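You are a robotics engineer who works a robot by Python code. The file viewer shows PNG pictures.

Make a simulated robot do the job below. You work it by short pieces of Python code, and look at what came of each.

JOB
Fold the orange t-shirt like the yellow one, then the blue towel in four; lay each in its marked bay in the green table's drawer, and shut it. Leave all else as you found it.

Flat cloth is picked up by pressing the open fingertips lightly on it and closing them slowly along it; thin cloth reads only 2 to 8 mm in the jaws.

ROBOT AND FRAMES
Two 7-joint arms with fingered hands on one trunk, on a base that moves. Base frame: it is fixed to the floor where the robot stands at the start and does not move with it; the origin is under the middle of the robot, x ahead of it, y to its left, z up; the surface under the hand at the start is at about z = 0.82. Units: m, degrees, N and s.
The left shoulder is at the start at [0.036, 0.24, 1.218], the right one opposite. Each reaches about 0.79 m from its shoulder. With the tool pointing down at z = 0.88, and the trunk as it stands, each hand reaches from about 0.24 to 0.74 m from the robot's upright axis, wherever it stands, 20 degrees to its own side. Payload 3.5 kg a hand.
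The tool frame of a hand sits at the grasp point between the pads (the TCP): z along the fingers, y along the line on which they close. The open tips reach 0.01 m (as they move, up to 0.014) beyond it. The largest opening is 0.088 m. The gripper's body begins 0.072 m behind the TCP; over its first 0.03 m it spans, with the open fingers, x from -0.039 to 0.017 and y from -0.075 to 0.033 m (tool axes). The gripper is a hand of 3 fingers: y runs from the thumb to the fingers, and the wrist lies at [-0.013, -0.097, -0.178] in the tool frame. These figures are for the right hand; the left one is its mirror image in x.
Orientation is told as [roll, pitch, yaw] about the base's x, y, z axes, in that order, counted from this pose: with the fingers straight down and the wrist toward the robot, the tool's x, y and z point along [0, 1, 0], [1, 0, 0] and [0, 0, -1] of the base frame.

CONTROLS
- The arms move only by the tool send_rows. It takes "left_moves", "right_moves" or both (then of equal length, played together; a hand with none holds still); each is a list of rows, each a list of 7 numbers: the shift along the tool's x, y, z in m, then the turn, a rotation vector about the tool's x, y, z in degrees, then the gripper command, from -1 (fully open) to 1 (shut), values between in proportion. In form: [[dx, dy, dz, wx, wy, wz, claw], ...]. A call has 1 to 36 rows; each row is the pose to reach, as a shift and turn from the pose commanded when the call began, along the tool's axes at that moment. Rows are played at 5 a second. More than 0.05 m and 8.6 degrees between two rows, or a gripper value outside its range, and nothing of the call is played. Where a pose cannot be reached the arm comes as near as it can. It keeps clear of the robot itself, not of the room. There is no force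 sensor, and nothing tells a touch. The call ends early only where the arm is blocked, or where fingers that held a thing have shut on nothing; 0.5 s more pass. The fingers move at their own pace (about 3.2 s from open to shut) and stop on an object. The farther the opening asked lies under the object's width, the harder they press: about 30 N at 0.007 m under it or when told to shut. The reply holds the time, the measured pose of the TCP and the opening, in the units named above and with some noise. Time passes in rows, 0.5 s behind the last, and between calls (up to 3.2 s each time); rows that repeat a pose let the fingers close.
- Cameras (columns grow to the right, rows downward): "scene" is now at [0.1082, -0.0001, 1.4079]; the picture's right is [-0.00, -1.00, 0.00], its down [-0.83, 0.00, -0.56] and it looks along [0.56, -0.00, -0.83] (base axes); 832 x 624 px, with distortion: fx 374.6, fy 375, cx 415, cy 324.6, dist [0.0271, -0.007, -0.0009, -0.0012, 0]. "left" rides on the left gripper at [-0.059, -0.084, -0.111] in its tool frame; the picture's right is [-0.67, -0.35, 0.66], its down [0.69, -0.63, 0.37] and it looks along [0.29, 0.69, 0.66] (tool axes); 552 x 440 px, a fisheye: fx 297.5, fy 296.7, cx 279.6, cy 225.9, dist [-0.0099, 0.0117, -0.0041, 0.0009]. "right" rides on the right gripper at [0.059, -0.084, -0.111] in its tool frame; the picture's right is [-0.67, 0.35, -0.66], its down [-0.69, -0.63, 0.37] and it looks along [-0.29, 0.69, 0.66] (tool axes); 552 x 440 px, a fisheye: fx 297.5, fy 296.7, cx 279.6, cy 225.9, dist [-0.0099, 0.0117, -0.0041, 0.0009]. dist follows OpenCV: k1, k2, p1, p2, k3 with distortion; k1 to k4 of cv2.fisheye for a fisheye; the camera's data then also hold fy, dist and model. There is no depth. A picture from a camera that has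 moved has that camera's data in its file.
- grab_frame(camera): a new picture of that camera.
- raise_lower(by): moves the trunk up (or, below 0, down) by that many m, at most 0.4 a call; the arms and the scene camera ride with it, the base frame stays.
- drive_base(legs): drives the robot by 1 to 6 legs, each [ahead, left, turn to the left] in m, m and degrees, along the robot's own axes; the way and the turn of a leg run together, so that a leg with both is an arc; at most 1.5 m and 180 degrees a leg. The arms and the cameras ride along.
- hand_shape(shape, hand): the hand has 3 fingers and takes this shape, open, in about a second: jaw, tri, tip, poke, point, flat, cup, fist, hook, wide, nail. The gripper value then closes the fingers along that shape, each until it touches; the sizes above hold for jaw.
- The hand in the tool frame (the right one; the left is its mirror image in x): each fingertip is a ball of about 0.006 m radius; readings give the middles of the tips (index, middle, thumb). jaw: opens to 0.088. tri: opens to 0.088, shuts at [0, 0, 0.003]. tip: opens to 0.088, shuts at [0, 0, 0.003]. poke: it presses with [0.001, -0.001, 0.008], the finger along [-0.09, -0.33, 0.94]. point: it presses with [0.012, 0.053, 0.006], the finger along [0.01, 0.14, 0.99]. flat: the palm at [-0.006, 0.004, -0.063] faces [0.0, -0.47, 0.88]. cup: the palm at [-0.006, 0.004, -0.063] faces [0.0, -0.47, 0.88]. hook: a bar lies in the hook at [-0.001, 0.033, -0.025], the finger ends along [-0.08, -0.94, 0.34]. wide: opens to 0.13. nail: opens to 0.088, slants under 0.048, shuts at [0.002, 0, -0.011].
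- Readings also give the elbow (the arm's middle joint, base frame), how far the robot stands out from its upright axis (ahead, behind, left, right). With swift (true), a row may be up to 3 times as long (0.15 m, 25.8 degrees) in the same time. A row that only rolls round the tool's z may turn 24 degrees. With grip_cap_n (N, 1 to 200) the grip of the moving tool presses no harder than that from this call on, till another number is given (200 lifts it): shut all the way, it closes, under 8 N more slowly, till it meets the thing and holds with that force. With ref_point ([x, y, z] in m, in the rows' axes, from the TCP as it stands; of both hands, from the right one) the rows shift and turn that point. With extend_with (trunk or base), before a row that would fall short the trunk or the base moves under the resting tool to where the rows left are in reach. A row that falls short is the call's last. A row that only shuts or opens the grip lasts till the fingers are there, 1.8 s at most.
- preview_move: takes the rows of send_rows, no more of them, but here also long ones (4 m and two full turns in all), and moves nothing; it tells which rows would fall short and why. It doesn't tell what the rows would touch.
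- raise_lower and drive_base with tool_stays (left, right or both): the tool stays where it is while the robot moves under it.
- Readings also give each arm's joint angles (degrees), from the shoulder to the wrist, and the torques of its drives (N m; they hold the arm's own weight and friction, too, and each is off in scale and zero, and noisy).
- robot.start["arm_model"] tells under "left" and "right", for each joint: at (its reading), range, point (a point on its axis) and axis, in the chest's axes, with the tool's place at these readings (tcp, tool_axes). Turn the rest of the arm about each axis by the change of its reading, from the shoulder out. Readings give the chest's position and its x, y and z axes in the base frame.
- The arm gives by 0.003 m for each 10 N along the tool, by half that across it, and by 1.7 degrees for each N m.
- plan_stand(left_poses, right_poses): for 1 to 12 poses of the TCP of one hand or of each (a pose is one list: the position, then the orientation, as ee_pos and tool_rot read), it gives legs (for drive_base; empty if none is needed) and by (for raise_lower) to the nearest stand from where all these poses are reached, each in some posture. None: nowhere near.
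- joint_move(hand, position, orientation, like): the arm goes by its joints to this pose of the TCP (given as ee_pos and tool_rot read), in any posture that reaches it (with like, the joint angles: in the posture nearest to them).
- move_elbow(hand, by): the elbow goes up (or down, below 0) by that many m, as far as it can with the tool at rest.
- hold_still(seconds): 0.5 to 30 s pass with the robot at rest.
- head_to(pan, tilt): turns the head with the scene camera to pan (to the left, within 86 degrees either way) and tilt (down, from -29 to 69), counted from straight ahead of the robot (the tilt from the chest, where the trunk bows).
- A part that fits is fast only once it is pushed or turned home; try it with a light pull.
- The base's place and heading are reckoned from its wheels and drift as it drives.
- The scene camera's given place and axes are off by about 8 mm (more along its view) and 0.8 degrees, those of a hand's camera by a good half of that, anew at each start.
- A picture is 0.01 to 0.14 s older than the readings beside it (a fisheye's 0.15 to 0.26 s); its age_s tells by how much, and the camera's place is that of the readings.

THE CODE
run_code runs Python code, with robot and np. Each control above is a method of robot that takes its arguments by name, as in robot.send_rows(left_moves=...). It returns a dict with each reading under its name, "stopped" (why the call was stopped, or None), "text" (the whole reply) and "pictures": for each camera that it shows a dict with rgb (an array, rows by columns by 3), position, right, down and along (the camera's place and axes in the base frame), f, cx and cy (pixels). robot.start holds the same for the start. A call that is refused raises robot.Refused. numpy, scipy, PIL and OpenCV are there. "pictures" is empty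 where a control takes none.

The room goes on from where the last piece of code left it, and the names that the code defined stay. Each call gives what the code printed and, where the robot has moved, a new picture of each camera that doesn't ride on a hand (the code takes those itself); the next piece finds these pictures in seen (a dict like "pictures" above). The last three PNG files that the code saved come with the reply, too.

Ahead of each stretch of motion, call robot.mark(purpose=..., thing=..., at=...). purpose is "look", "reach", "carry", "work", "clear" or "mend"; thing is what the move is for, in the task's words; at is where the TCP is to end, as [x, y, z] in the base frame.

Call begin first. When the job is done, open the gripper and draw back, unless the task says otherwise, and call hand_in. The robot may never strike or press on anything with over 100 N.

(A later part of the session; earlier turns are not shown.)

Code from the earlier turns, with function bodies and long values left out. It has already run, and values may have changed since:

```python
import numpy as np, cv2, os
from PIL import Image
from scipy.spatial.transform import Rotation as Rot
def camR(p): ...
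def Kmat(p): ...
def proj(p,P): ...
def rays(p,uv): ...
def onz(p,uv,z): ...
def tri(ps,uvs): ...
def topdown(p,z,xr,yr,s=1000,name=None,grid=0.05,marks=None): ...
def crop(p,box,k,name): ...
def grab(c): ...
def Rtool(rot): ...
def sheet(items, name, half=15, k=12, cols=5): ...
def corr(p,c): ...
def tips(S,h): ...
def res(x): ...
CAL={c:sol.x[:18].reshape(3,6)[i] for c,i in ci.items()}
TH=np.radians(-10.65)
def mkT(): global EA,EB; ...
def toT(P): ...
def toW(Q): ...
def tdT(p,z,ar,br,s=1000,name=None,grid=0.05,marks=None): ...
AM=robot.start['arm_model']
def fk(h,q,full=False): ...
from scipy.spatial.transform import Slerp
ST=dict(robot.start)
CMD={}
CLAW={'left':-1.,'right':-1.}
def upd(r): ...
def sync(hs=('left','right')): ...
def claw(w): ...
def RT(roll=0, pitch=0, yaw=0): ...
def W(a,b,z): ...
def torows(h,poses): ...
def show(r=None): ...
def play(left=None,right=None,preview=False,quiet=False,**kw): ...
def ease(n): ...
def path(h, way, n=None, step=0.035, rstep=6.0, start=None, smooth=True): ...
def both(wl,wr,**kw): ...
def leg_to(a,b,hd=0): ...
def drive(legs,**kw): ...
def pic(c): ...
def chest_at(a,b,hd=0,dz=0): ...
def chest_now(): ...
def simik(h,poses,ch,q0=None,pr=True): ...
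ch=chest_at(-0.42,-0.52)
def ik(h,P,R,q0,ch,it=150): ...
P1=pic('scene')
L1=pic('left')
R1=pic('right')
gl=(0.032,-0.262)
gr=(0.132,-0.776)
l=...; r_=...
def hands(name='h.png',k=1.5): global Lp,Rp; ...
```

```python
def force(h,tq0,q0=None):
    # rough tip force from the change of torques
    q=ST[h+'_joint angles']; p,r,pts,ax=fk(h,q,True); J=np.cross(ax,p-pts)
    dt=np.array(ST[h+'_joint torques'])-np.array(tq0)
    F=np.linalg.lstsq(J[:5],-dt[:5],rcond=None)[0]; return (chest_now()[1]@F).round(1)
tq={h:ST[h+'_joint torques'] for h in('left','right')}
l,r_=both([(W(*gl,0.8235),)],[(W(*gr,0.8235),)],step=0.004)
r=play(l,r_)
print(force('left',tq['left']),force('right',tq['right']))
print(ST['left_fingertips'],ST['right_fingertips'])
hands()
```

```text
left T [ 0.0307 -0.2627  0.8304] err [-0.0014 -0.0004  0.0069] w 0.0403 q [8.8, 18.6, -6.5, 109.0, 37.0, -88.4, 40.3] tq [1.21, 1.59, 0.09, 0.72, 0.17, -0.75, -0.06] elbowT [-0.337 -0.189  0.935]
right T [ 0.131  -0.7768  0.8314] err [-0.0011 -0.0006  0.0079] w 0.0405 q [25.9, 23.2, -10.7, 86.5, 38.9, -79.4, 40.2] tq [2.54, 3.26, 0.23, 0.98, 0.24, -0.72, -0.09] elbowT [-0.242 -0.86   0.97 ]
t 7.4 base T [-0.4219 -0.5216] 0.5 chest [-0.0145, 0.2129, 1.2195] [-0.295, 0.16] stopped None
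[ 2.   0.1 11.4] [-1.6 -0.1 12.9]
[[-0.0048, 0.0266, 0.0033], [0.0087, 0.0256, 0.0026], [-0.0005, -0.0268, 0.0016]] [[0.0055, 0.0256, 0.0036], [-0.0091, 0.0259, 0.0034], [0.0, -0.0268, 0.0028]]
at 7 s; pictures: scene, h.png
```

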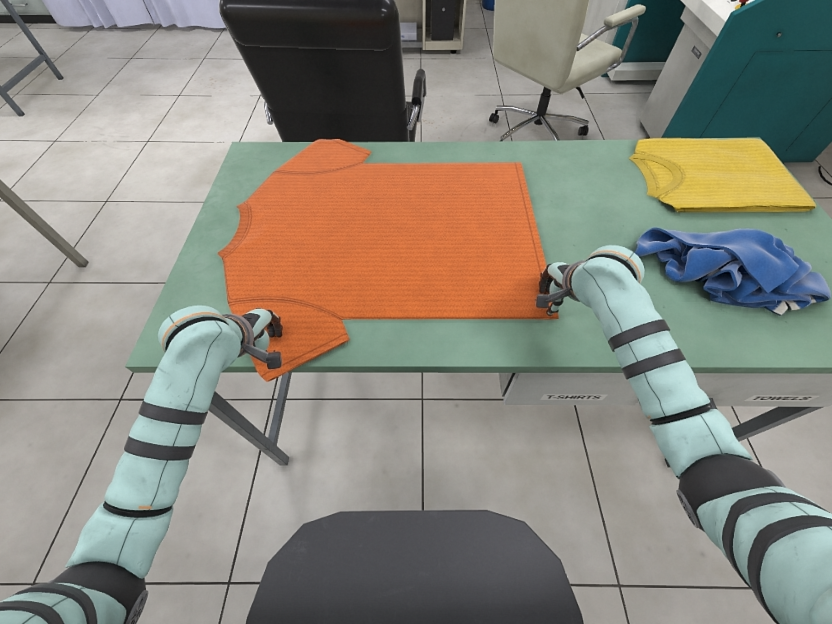

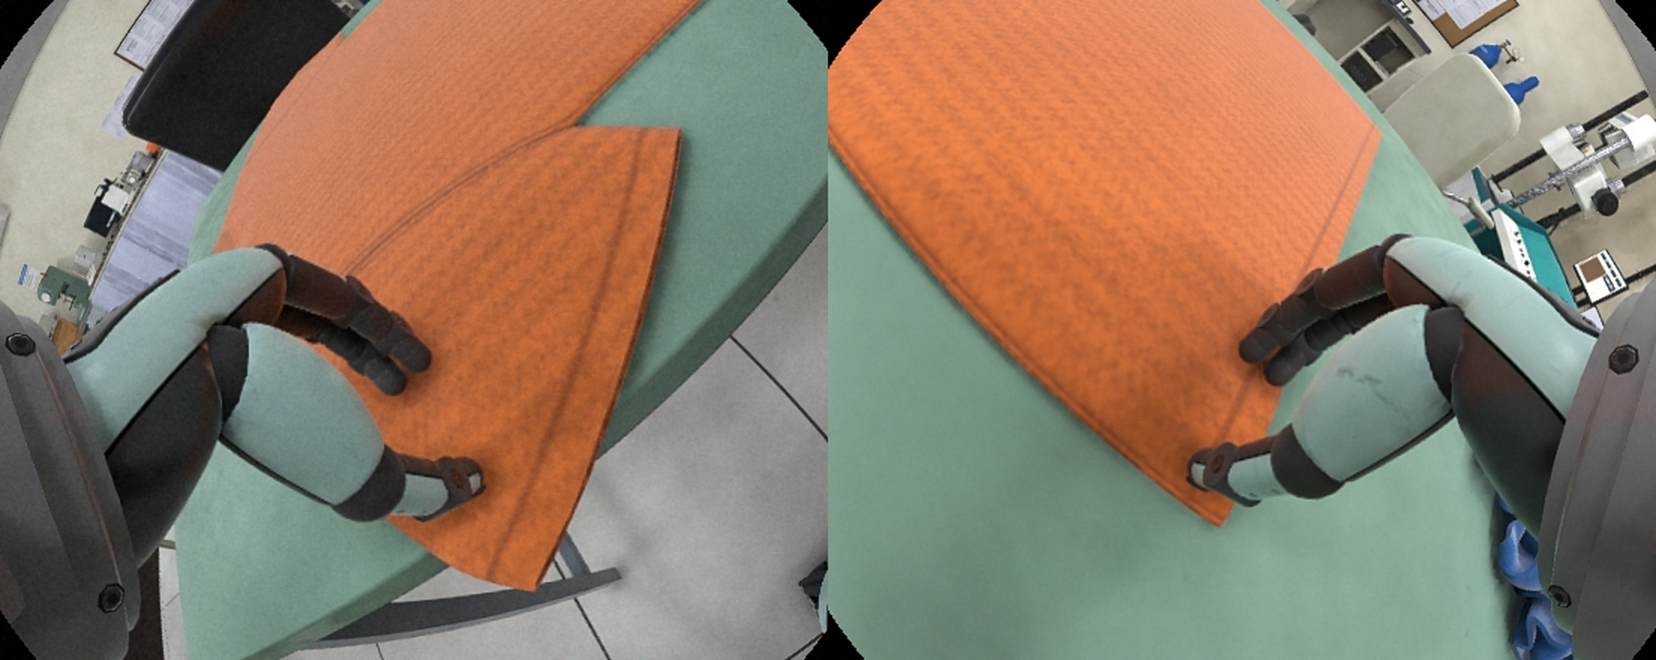

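```python
def closing(h,P_end,w0,n=10,hold=2):
    P,R=CMD[h]; out=[]
    for i in range(1,n+1):
        t=i/n; Q=P+(P_end-P)*t; Q[2]=P[2]+(P_end[2]-P[2])*min(1,3*t)
        out.append((Q,R,claw(w0*(1-t))))
    return out+[out[-1]]*hold
robot.mark(purpose='work',thing='orange t-shirt',at=W(gl[0],gl[1],0.86).tolist())
r=play(closing('left',W(*gl,0.8265),0.04),closing('right',W(*gr,0.8265),0.04))
print(force('left',tq['left']),force('right',tq['right']))
print(ST['left_fingertips'],ST['right_fingertips'])
hands('h1.png')
if min(ST['left_grip_width'],ST['right_grip_width'])>0.001:
    l,r_=both([(W(gl[0]-0.005,gl[1],0.857),)],[(W(gr[0]-0.005,gr[1],0.857),)],step=0.01)
    r=play(l,r_); hands('h2.png')
```

```text
left T [ 0.031  -0.2622  0.8305] err [-0.001  0.     0.004] w 0.0048 q [8.7, 18.7, -6.4, 109.3, 37.2, -88.7, 40.3] tq [4.35, 1.98, 1.16, 3.06, -0.1, -0.22, -0.04] elbowT [-0.337 -0.189  0.934]
right T [ 0.1312 -0.7766  0.8311] err [-0.0009 -0.0005  0.0046] w 0.0064 q [25.8, 23.2, -10.7, 86.8, 39.1, -79.8, 40.3] tq [5.42, 3.83, 1.42, 2.75, 0.16, -0.3, -0.06] elbowT [-0.242 -0.86   0.97 ]
t 12.3 base T [-0.4219 -0.5216] 0.3 chest [-0.0127, 0.2127, 1.2192] [-0.295, 0.16] stopped None
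[ 0.5 -0.   5. ] [-2.5  0.3  7.7]
[[-0.006, 0.0079, 0.0032], [0.0082, 0.008, 0.0021], [-0.0006, 0.0011, -0.0005]] [[0.0053, 0.0078, 0.0014], [-0.0089, 0.0088, 0.0019], [0.0001, -0.0053, 0.0]]
left T [ 0.0268 -0.2624  0.8586] err [-0.0003 -0.0003  0.0016] w 0.0012 q [9.4, 18.3, -4.5, 114.4, 41.0, -96.5, 42.8] tq [6.31, 2.14, 2.04, 4.72, -0.16, 0.07, 0.01] elbowT [-0.334 -0.189  0.935]
right T [ 0.1263 -0.7765  0.8588] err [-0.0008 -0.0004  0.0018] w 0.003 q [25.8, 23.6, -8.9, 92.3, 42.3, -87.2, 42.9] tq [7.99, 4.65, 3.02, 5.28, -0.17, 0.1, 0.02] elbowT [-0.242 -0.863  0.971]
t 14.1 base T [-0.4219 -0.5215] 0.5 chest [-0.0106, 0.2122, 1.2192] [-0.295, 0.16] stopped None
at 14 s; pictures: scene, h1.png, h2.png
```

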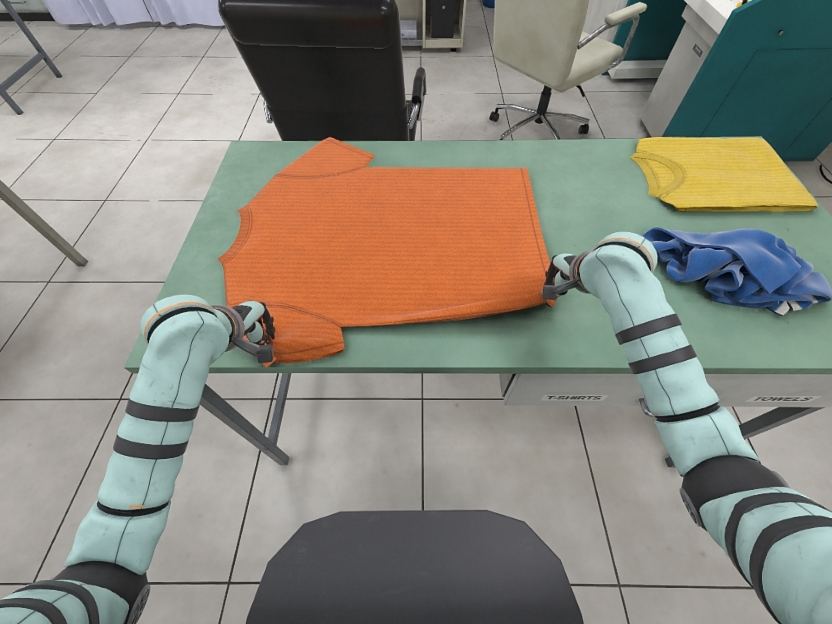

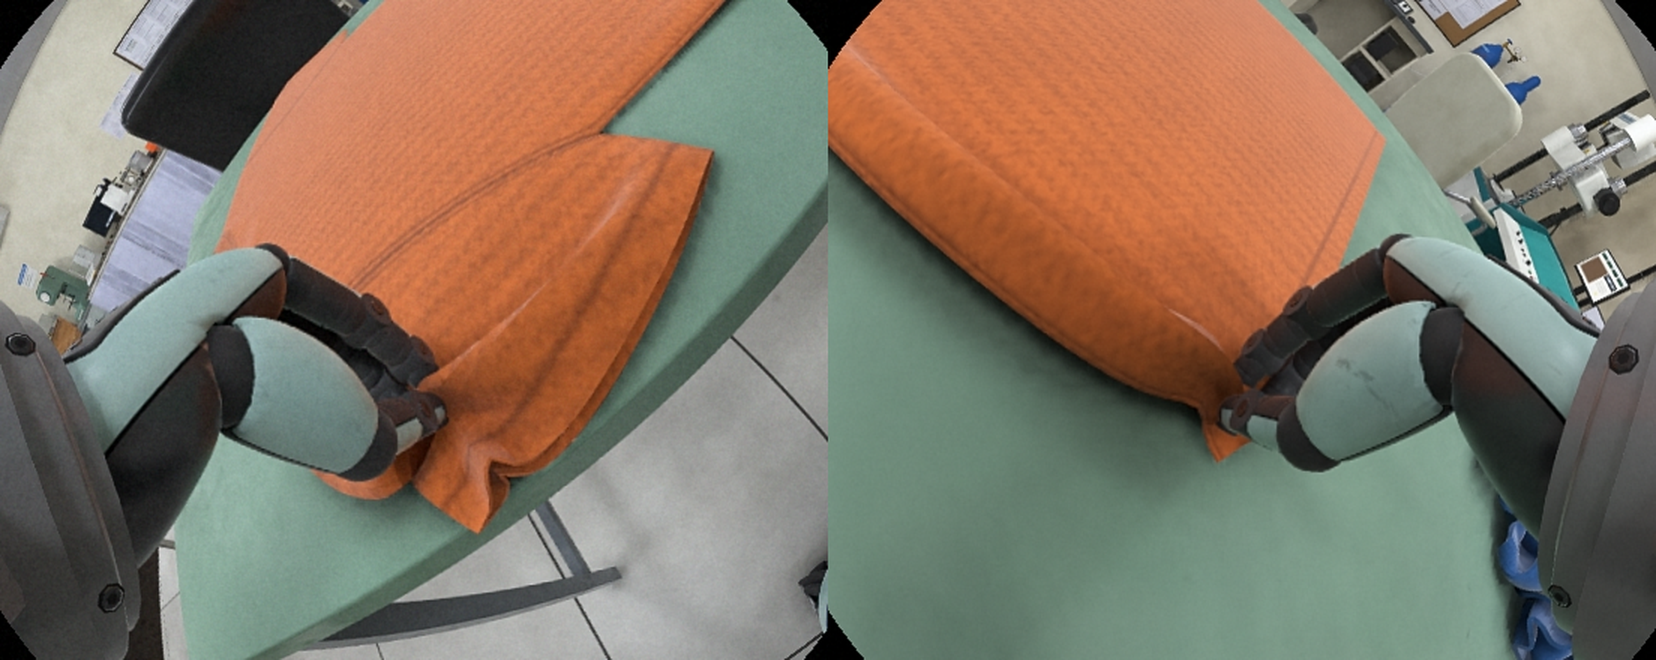

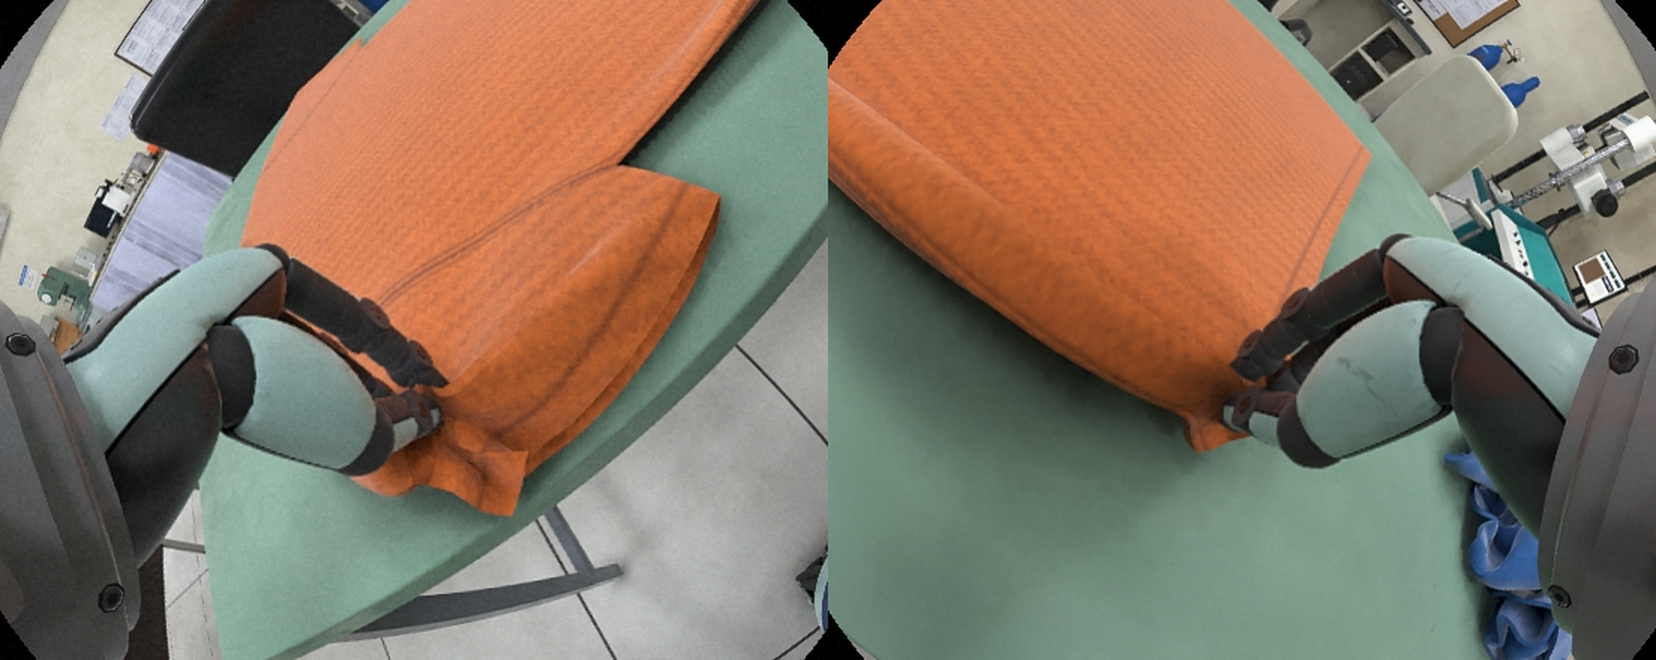

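```python
robot.mark(purpose='work',thing='orange t-shirt',at=W(-0.118,gl[1],0.857).tolist())
l,r_=both([(W(-0.118,gl[1],0.855),)],[(W(-0.018,gr[1],0.85),)],step=0.015)
play(l,r_,preview=True)
r=play(l,r_)
P2=pic('scene'); tdT(P2,0.82,(-0.25,0.75),(-1.0,0.05),1200,'a.png'); hands()
```

```text
every row is in reach
left T [-0.1186 -0.263   0.8572] err [-0.0008 -0.0008  0.0022] w 0.0012 q [-16.9, 19.3, -6.4, 138.9, 37.1, -94.1, 42.6] tq [1.2, 1.74, 1.68, 4.89, -0.09, 0.03, 0.04] elbowT [-0.48  -0.185  0.943]
right T [-0.0192 -0.7765  0.8516] err [-0.0013 -0.0003  0.0016] w 0.0 q [1.3, 24.4, -8.4, 122.6, 41.0, -94.5, 48.8] tq [4.1, 3.47, 2.61, 5.36, -0.19, 0.16, 0.03] elbowT [-0.374 -0.88   0.94 ]
t 16.7 base T [-0.4219 -0.5216] 0.5 chest [-0.0123, 0.2125, 1.2192] [-0.295, 0.16] stopped None
at 18 s; pictures: scene, a.png, h.png
```

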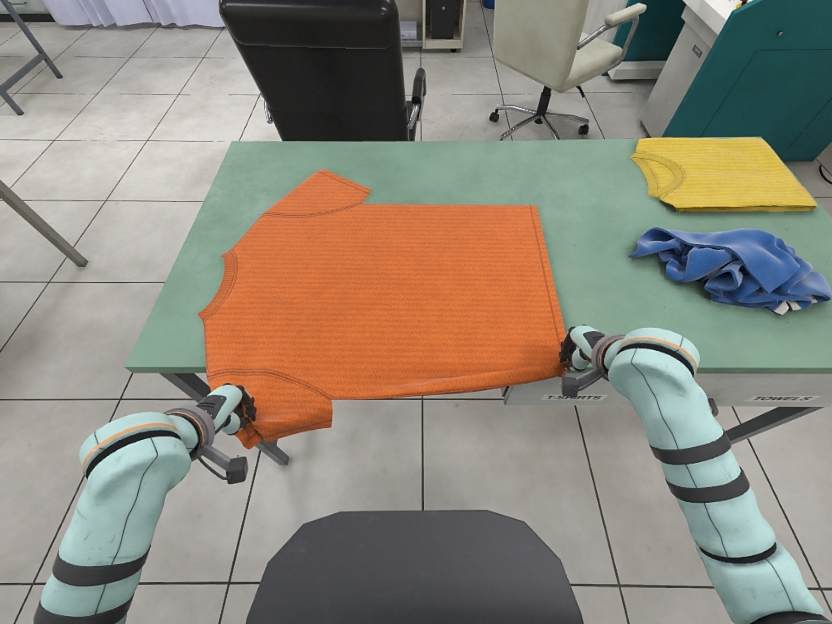

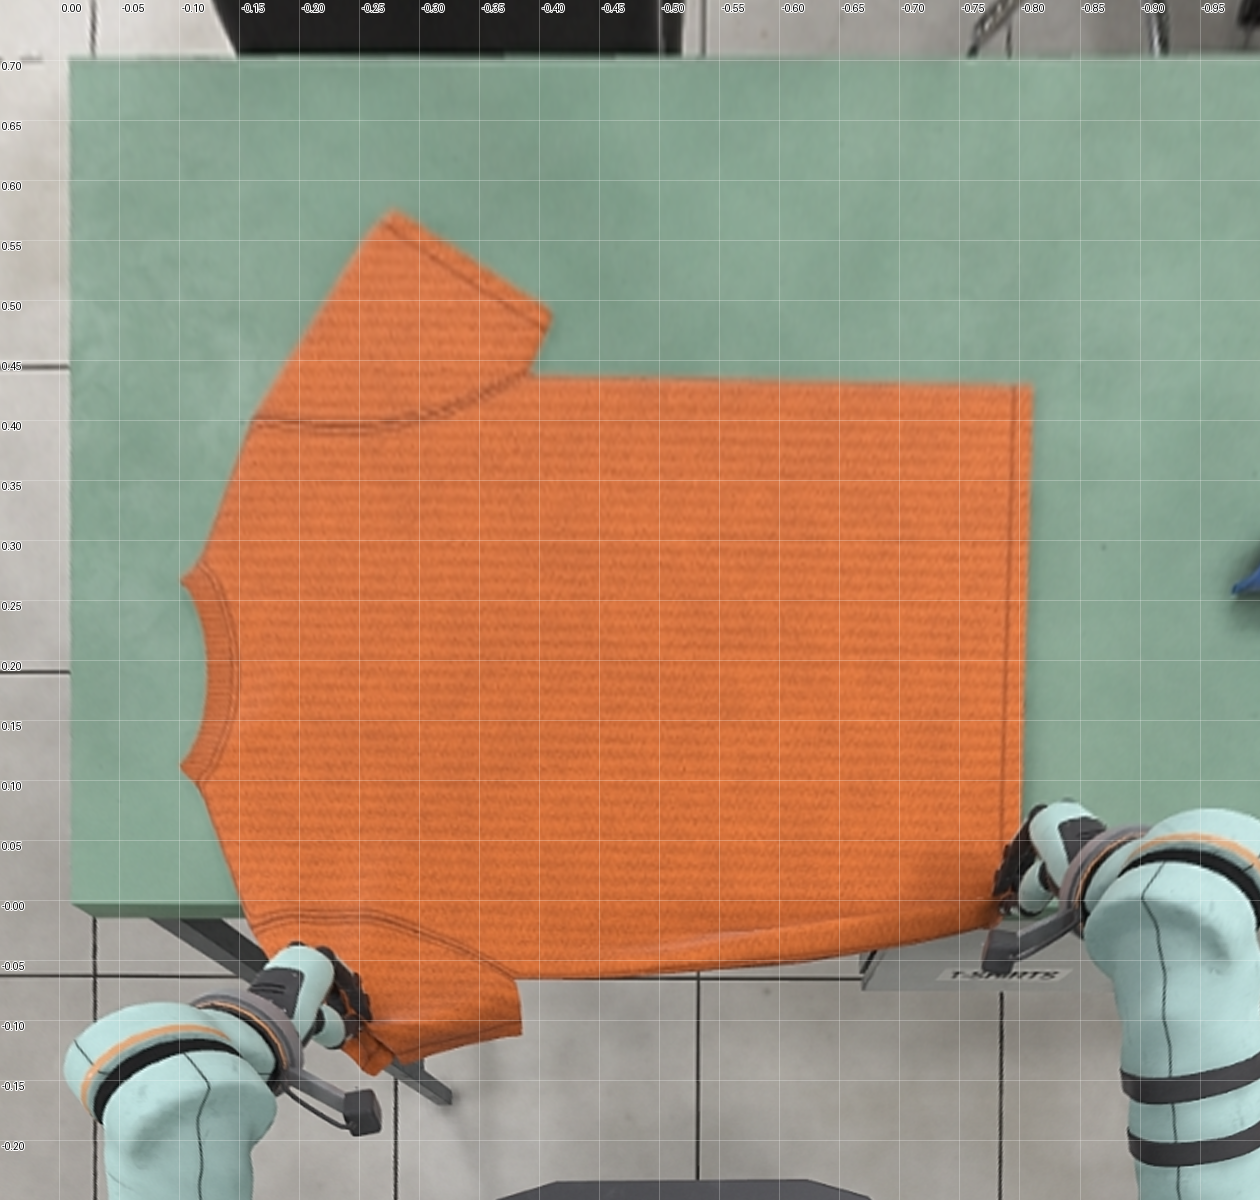

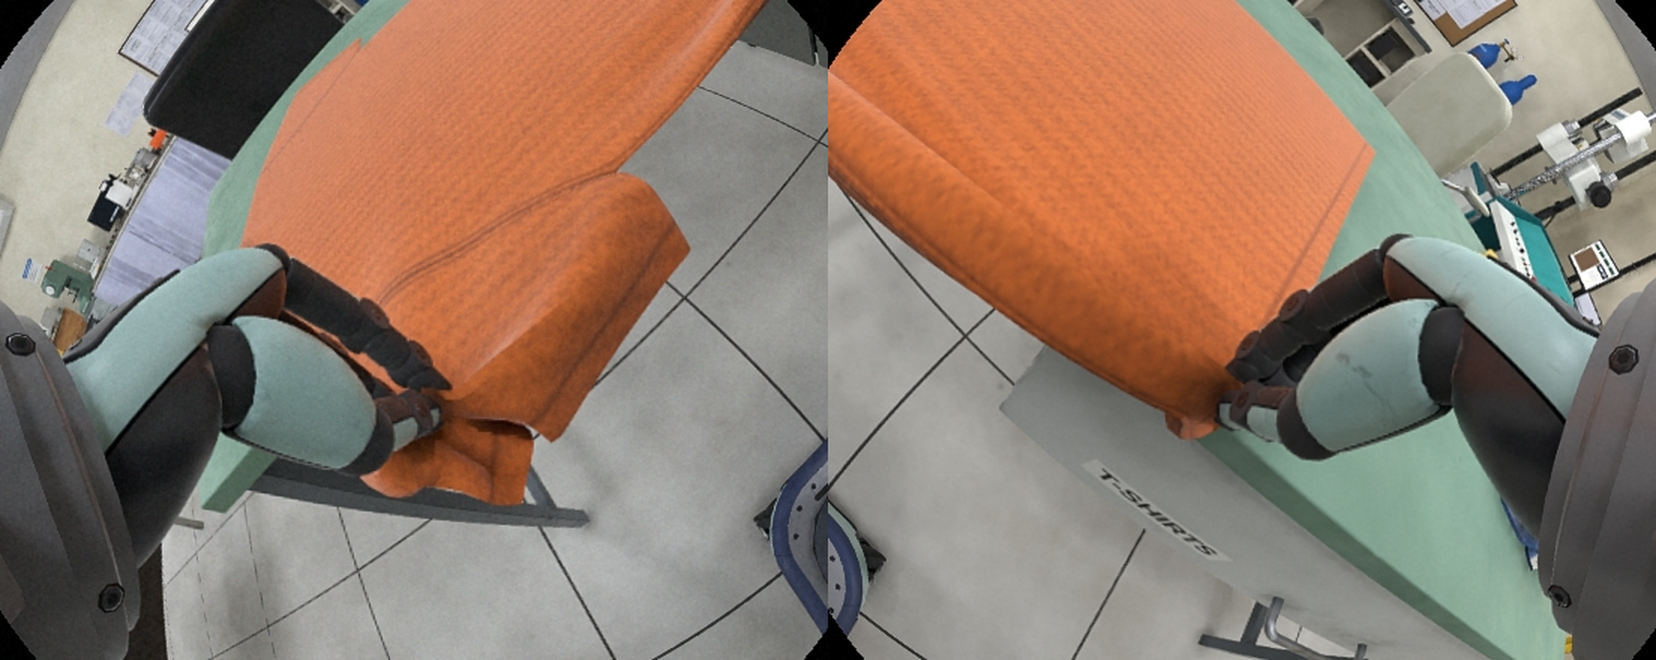

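```python
def arc(h,end,H,n,R1=None,z0=None):
    # half ellipse in table axes from the commanded pose to end; H: top height over the cloth
    P,R=CMD[h]; s=toT(P)[0]; e=np.array(end,float); R1=R if R1 is None else R1
    sl=Slerp([0,1],Rot.from_matrix([R,R1])); zb=0.828 if z0 is None else z0
    t0=np.arcsin(np.clip((s[2]-zb)/H,0,1)); t1=np.pi-np.arcsin(np.clip((e[2]-zb)/H,0,1)); out=[]
    for u in ease(n):
        t=t0+(t1-t0)*u; f=(np.cos(t0)-np.cos(t))/(np.cos(t0)-np.cos(t1))
        q=s+(e-s)*f; q[2]=zb+H*np.sin(t); out.append((W(*q),sl(min(u,1)).as_matrix(),CLAW[h]))
    return out
l=arc('left',(0.208,-0.264,0.848),0.135,20,RT(0,12,0)); r_=arc('right',(0.092,-0.779,0.844),0.055,20,RT(0,25,0))
pv=play(l,r_,preview=True)
if 'every row' in pv['text']:
    robot.mark(purpose='work',thing='orange t-shirt',at=l[-1][0].tolist())
    r=play(l,r_)
    P2=pic('scene'); tdT(P2,0.825,(-0.1,0.65),(-1.0,0.05),1200,'a.png'); hands()
```

```text
every row is in reach
left T [ 0.2076 -0.2647  0.8495] err [-0.0005 -0.0006  0.0015] w 0.0009 q [50.5, 19.0, -8.0, 51.2, 44.7, -83.2, 32.1] tq [13.04, 4.64, 2.11, 5.1, -0.16, 0.05, 0.03] elbowT [-0.14  -0.225  1.046]
right T [ 0.0915 -0.7796  0.8456] err [-0.0006 -0.0005  0.0016] w 0.0 q [34.3, 21.0, -5.9, 80.1, 61.2, -117.3, 51.8] tq [8.35, 4.68, 2.59, 5.52, -0.09, 0.03, 0.02] elbowT [-0.201 -0.843  0.991]
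t 22.0 base T [-0.4219 -0.5216] 0.5 chest [-0.0095, 0.2119, 1.2193] [-0.295, 0.16] stopped None
at 22 s; pictures: scene, a.png, h.png
```

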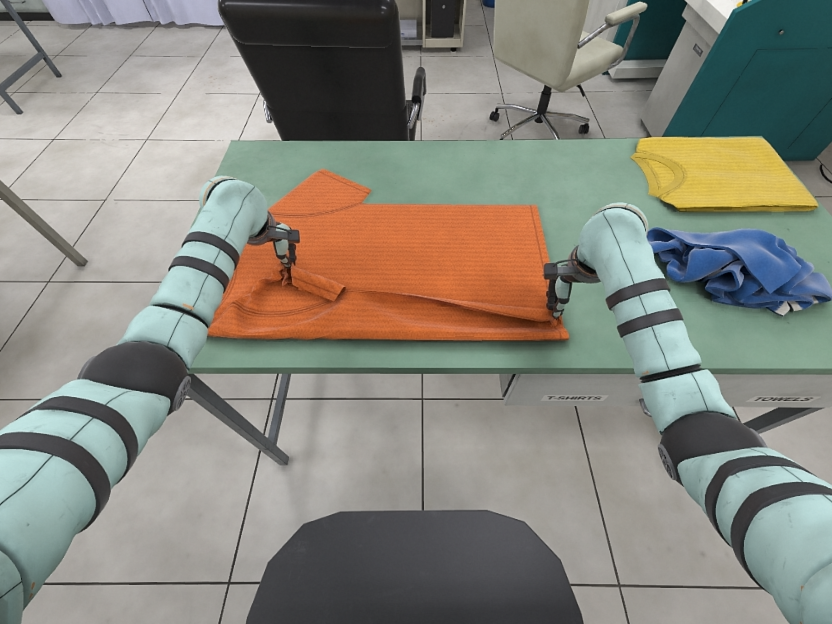

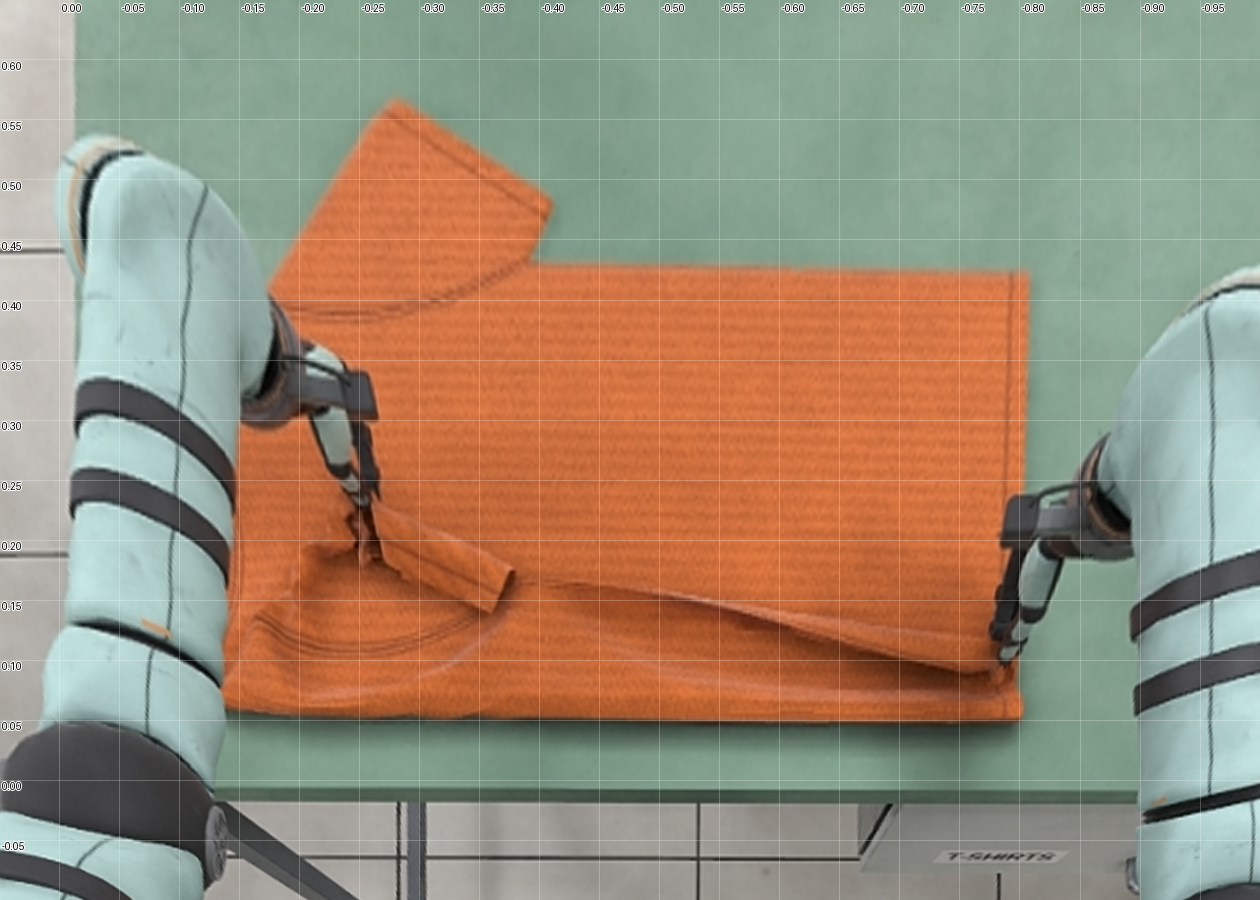

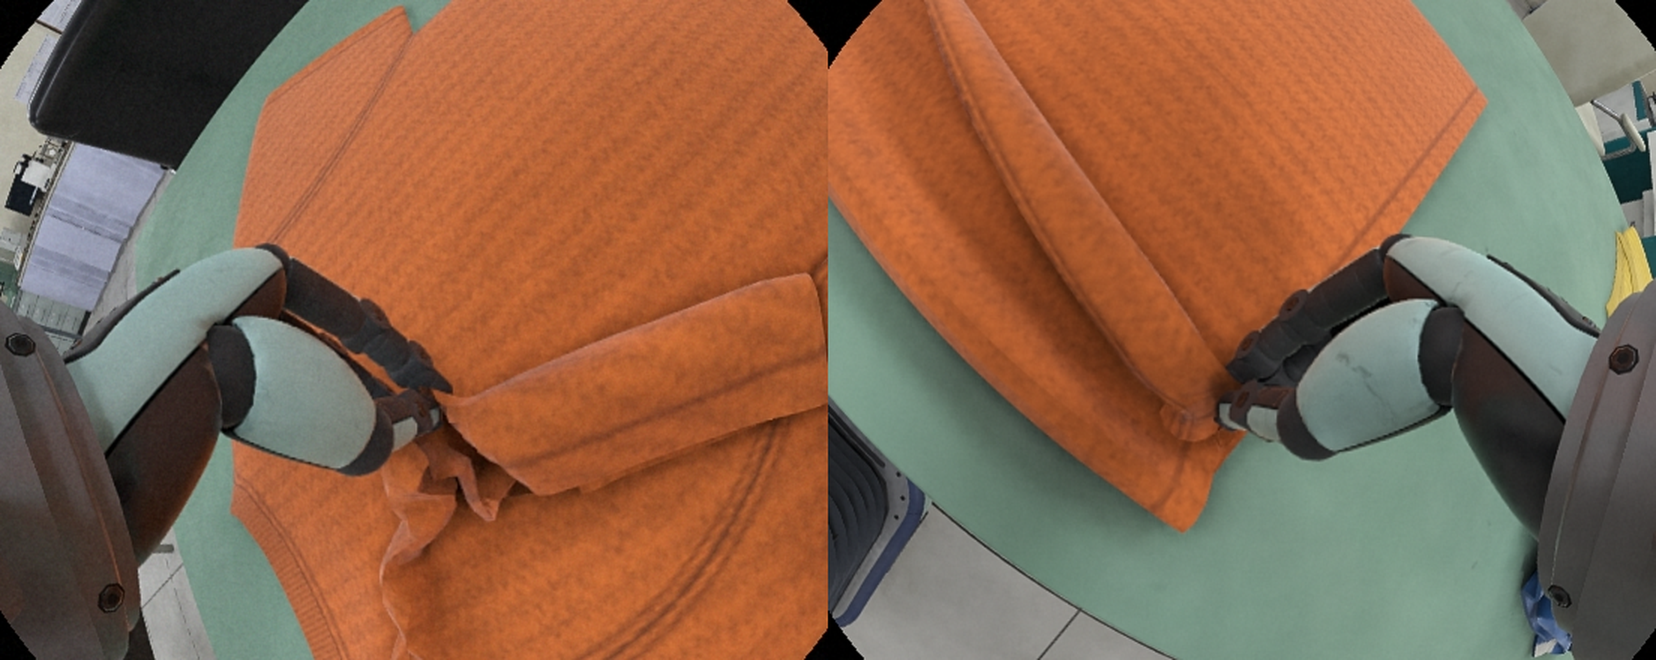

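```python
robot.mark(purpose='clear',thing='orange t-shirt',at=W(0.26,-0.27,0.9).tolist())
l=path('left',[(W(0.218,-0.264,0.843),RT(0,5,0),claw(0.03))],n=6); r_=path('right',[(W(0.102,-0.779,0.842),RT(0,10,0),claw(0.03))],n=6)
l+=path('left',[(W(0.262,-0.266,0.843),RT(0,-8,0),claw(0.036)),(W(0.275,-0.268,0.865),RT(0,-10,0)),(W(0.24,-0.28,0.92),RT(0,-10,0))],n=11,start=l[-1])
r_+=path('right',[(W(0.16,-0.779,0.841),RT(0,0,0),claw(0.036)),(W(0.19,-0.779,0.865),),(W(0.21,-0.785,0.92),)],n=11,start=r_[-1])
pv=play(l,r_,preview=True)
if 'every row' in pv['text']:
    r=play(l,r_)
    P2=pic('scene'); tdT(P2,0.823,(-0.1,0.65),(-1.0,0.05),1200,'a.png'); hands()
```

```text
every row is in reach
left T [ 0.2398 -0.2809  0.9218] err [-0.0003 -0.0009  0.0018] w 0.035 q [44.0, 20.0, -8.5, 71.6, 34.1, -72.8, 35.7] tq [12.98, 3.33, 2.48, 4.82, -0.07, 0.25, -0.02] elbowT [-0.165 -0.211  1.022]
right T [ 0.2089 -0.7852  0.9213] err [-0.0011 -0.      0.0013] w 0.035 q [43.1, 24.5, -7.1, 74.7, 46.5, -87.9, 39.1] tq [10.18, 5.7, 3.02, 5.28, -0.07, 0.15, 0.05] elbowT [-0.164 -0.849  1.027]
t 25.9 base T [-0.4219 -0.5216] 0.5 chest [-0.0097, 0.2119, 1.2193] [-0.295, 0.16] stopped None
at 26 s; pictures: scene, a.png, h.png
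```

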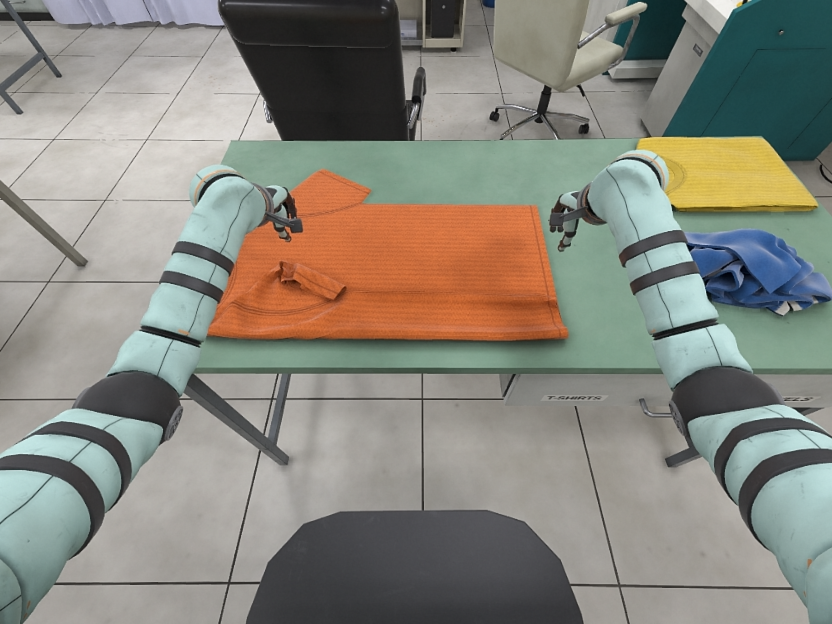

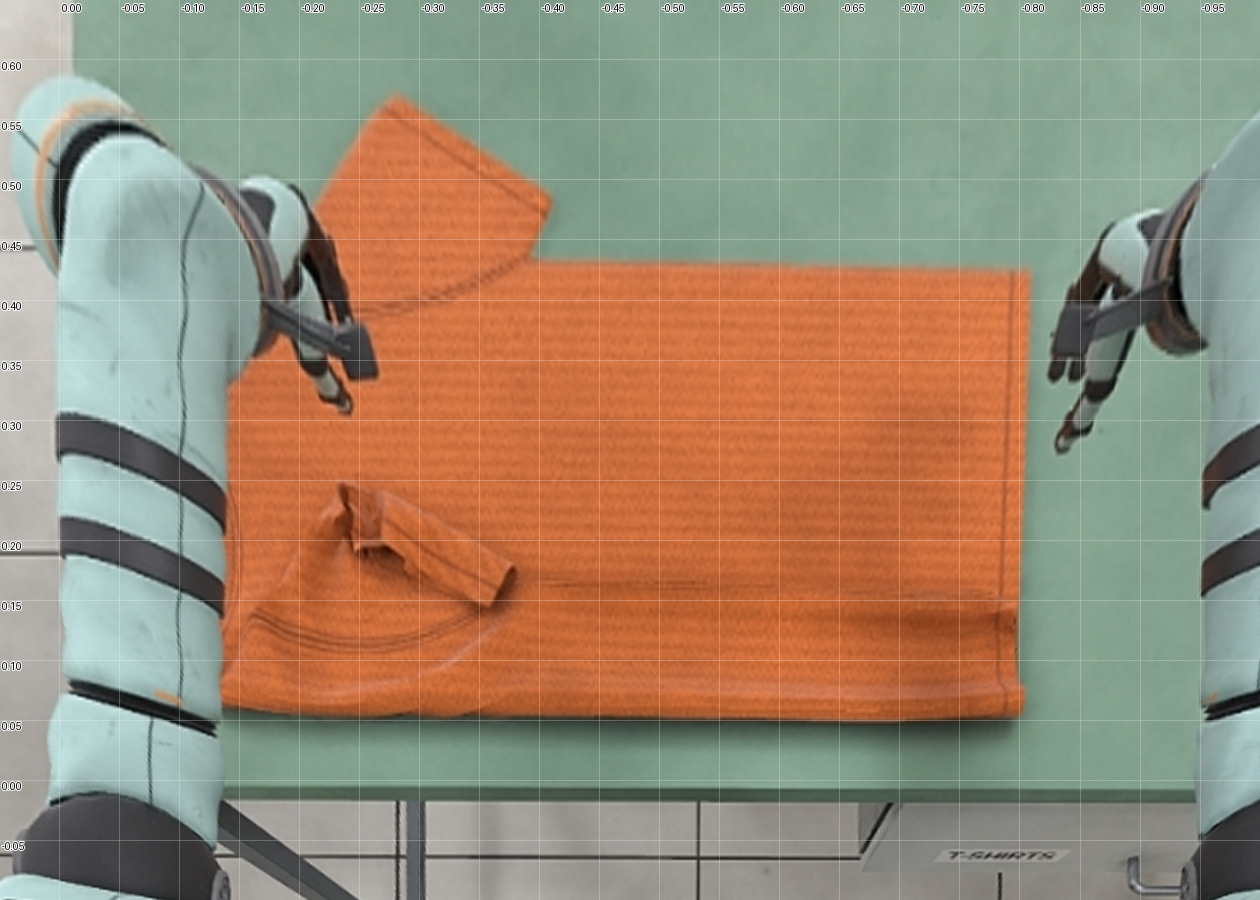

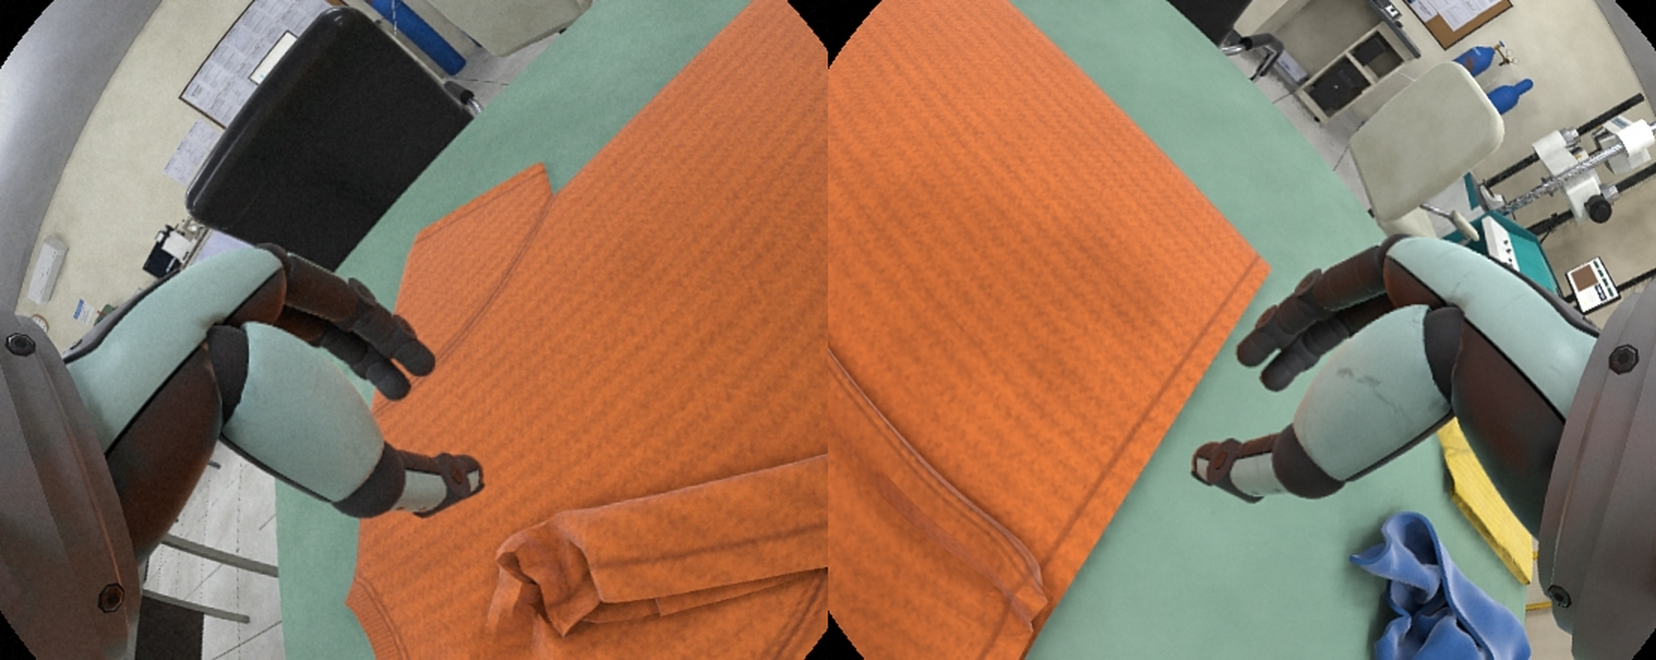

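```python
crop(P2,(240,235,380,335),9,'a.png'); crop(Lp,(290,280,552,440),5,'b.png')
print(toT(tri([P2,Lp],[(281,262),(334,367)])[0]))
for a0 in(-0.22,-0.2,-0.18):
  for dz in (0,-0.06):
    print(a0,dz); ch=chest_at(a0,-0.52,0,dz)
    o=simik('left',[(W(0.45,-0.28,0.9),RT()),(W(0.53,-0.282,0.83),RT(0,0,0)),(W(0.53,-0.282,0.83),RT(0,-10,0)),(W(0.12,-0.27,0.85),RT(0,-30,0))],ch)
for x in (0.5,0.53):
    print(robot.plan_stand(left_poses=[list(W(x,-0.282,0.83))+[0,0,-10.65]],right_poses=[list(W(0.4,-0.79,0.83))+[0,0,-10.65]])['text'])
```

```text
[[ 0.2236 -0.2456  0.8451]]
-0.22 0
left [ 0.45 -0.28  0.9 ] e 0.000 [ 52.  19.  -8.  55.  39. -75.  32.] elb [ 0.07 -0.23  1.05]
left [ 0.53  -0.282  0.83 ] e 0.049 [ 70.  15. -29.   7.  51. -36.  14.] elb [ 0.11 -0.29  1.13]
left [ 0.53  -0.282  0.83 ] e 0.031 [ 70.  17. -72.   9.  82. -22.  18.] elb [ 0.11 -0.28  1.11]
left [ 0.12 -0.27  0.85] e 0.261 [  20.    8.   42.    3.  162.  -90. -139.] elb [-0.08 -0.23  0.94]
-0.22 -0.06
left [ 0.45 -0.28  0.9 ] e 0.000 [ 55.  20.  -5.  62.  43. -87.  36.] elb [ 0.08 -0.23  1.01]
left [ 0.53  -0.282  0.83 ] e 0.032 [ 72.  17. -21.  14.  46. -47.  18.] elb [ 0.12 -0.27  1.08]
left [ 0.53  -0.282  0.83 ] e 0.011 [ 73.  18. -48.  10.  66. -31.  15.] elb [ 0.12 -0.28  1.08]
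left [ 0.12 -0.27  0.85] e 0.311 [  25.   18.   37.    3.  153.  -89. -120.] elb [-0.05 -0.18  0.9 ]
-0.2 0
left [ 0.45 -0.28  0.9 ] e 0.000 [ 47.  19.  -7.  64.  40. -80.  35.] elb [ 0.07 -0.22  1.03]
left [ 0.53  -0.282  0.83 ] e 0.032 [ 67.  17. -28.  15.  48. -41.  18.] elb [ 0.13 -0.27  1.11]
left [ 0.53  -0.282  0.83 ] e 0.014 [ 68.  17. -59.  11.  69. -24.  19.] elb [ 0.13 -0.28  1.11]
left [ 0.12 -0.27  0.85] e 0.000 [-12.  57. -43. 132. -29. -63. 105.] elb [-0.22 -0.04  1.04]
-0.2 -0.06
left [ 0.45 -0.28  0.9 ] e 0.000 [ 50.  20.  -4.  70.  44. -92.  39.] elb [ 0.08 -0.22  0.99]
left [ 0.53  -0.282  0.83 ] e 0.014 [ 75.  16. -19.   8.  46. -46.  14.] elb [ 0.14 -0.28  1.09]
left [ 0.53  -0.282  0.83 ] e 0.005 [ 75.  15. -20.   3.  46. -31.   6.] elb [ 0.14 -0.29  1.09]
left [ 0.12 -0.27  0.85] e 0.317 [  23.   17.   61.    3.  133.  -96. -118.] elb [-0.05 -0.18  0.9 ]
-0.18 0
left [ 0.45 -0.28  0.9 ] e 0.000 [ 43.  19.  -7.  72.  40. -85.  38.] elb [ 0.08 -0.21  1.02]
left [ 0.53  -0.282  0.83 ] e 0.015 [ 67.  16. -26.  14.  48. -42.  17.] elb [ 0.15 -0.27  1.11]
left [ 0.53  -0.282  0.83 ] e 0.000 [ 61.  18. -30.  24.  40. -33.  24.] elb [ 0.13 -0.25  1.08]
left [ 0.12 -0.27  0.85] e 0.000 [-33.  30. -19. 133. -24. -36.  63.] elb [-0.31 -0.15  1.  ]
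-0.18 -0.06
left [ 0.45 -0.28  0.9 ] e 0.000 [ 47.  20.  -4.  77.  45. -97.  42.] elb [ 0.09 -0.22  0.97]
left [ 0.53  -0.282  0.83 ] e 0.000 [ 67.  17. -10.  24.  38. -56.  20.] elb [ 0.15 -0.26  1.06]
left [ 0.53  -0.282  0.83 ] e 0.000 [ 55.  19. -12.  44.  32. -53.  27.] elb [ 0.12 -0.24  1.  ]
left [ 0.12 -0.27  0.85] e 0.006 [-38.  -7.  -0. 143.  33. -45. -12.] elb [-0.33 -0.33  0.91]
legs: [[0.3, 0.0, 0.0]]
by: -0.1
legs: [[0.225, 0.0, 0.0], [0.0, 0.0, -15.0]]
by: -0.2
at 26 s; pictures: scene, a.png, b.png
```

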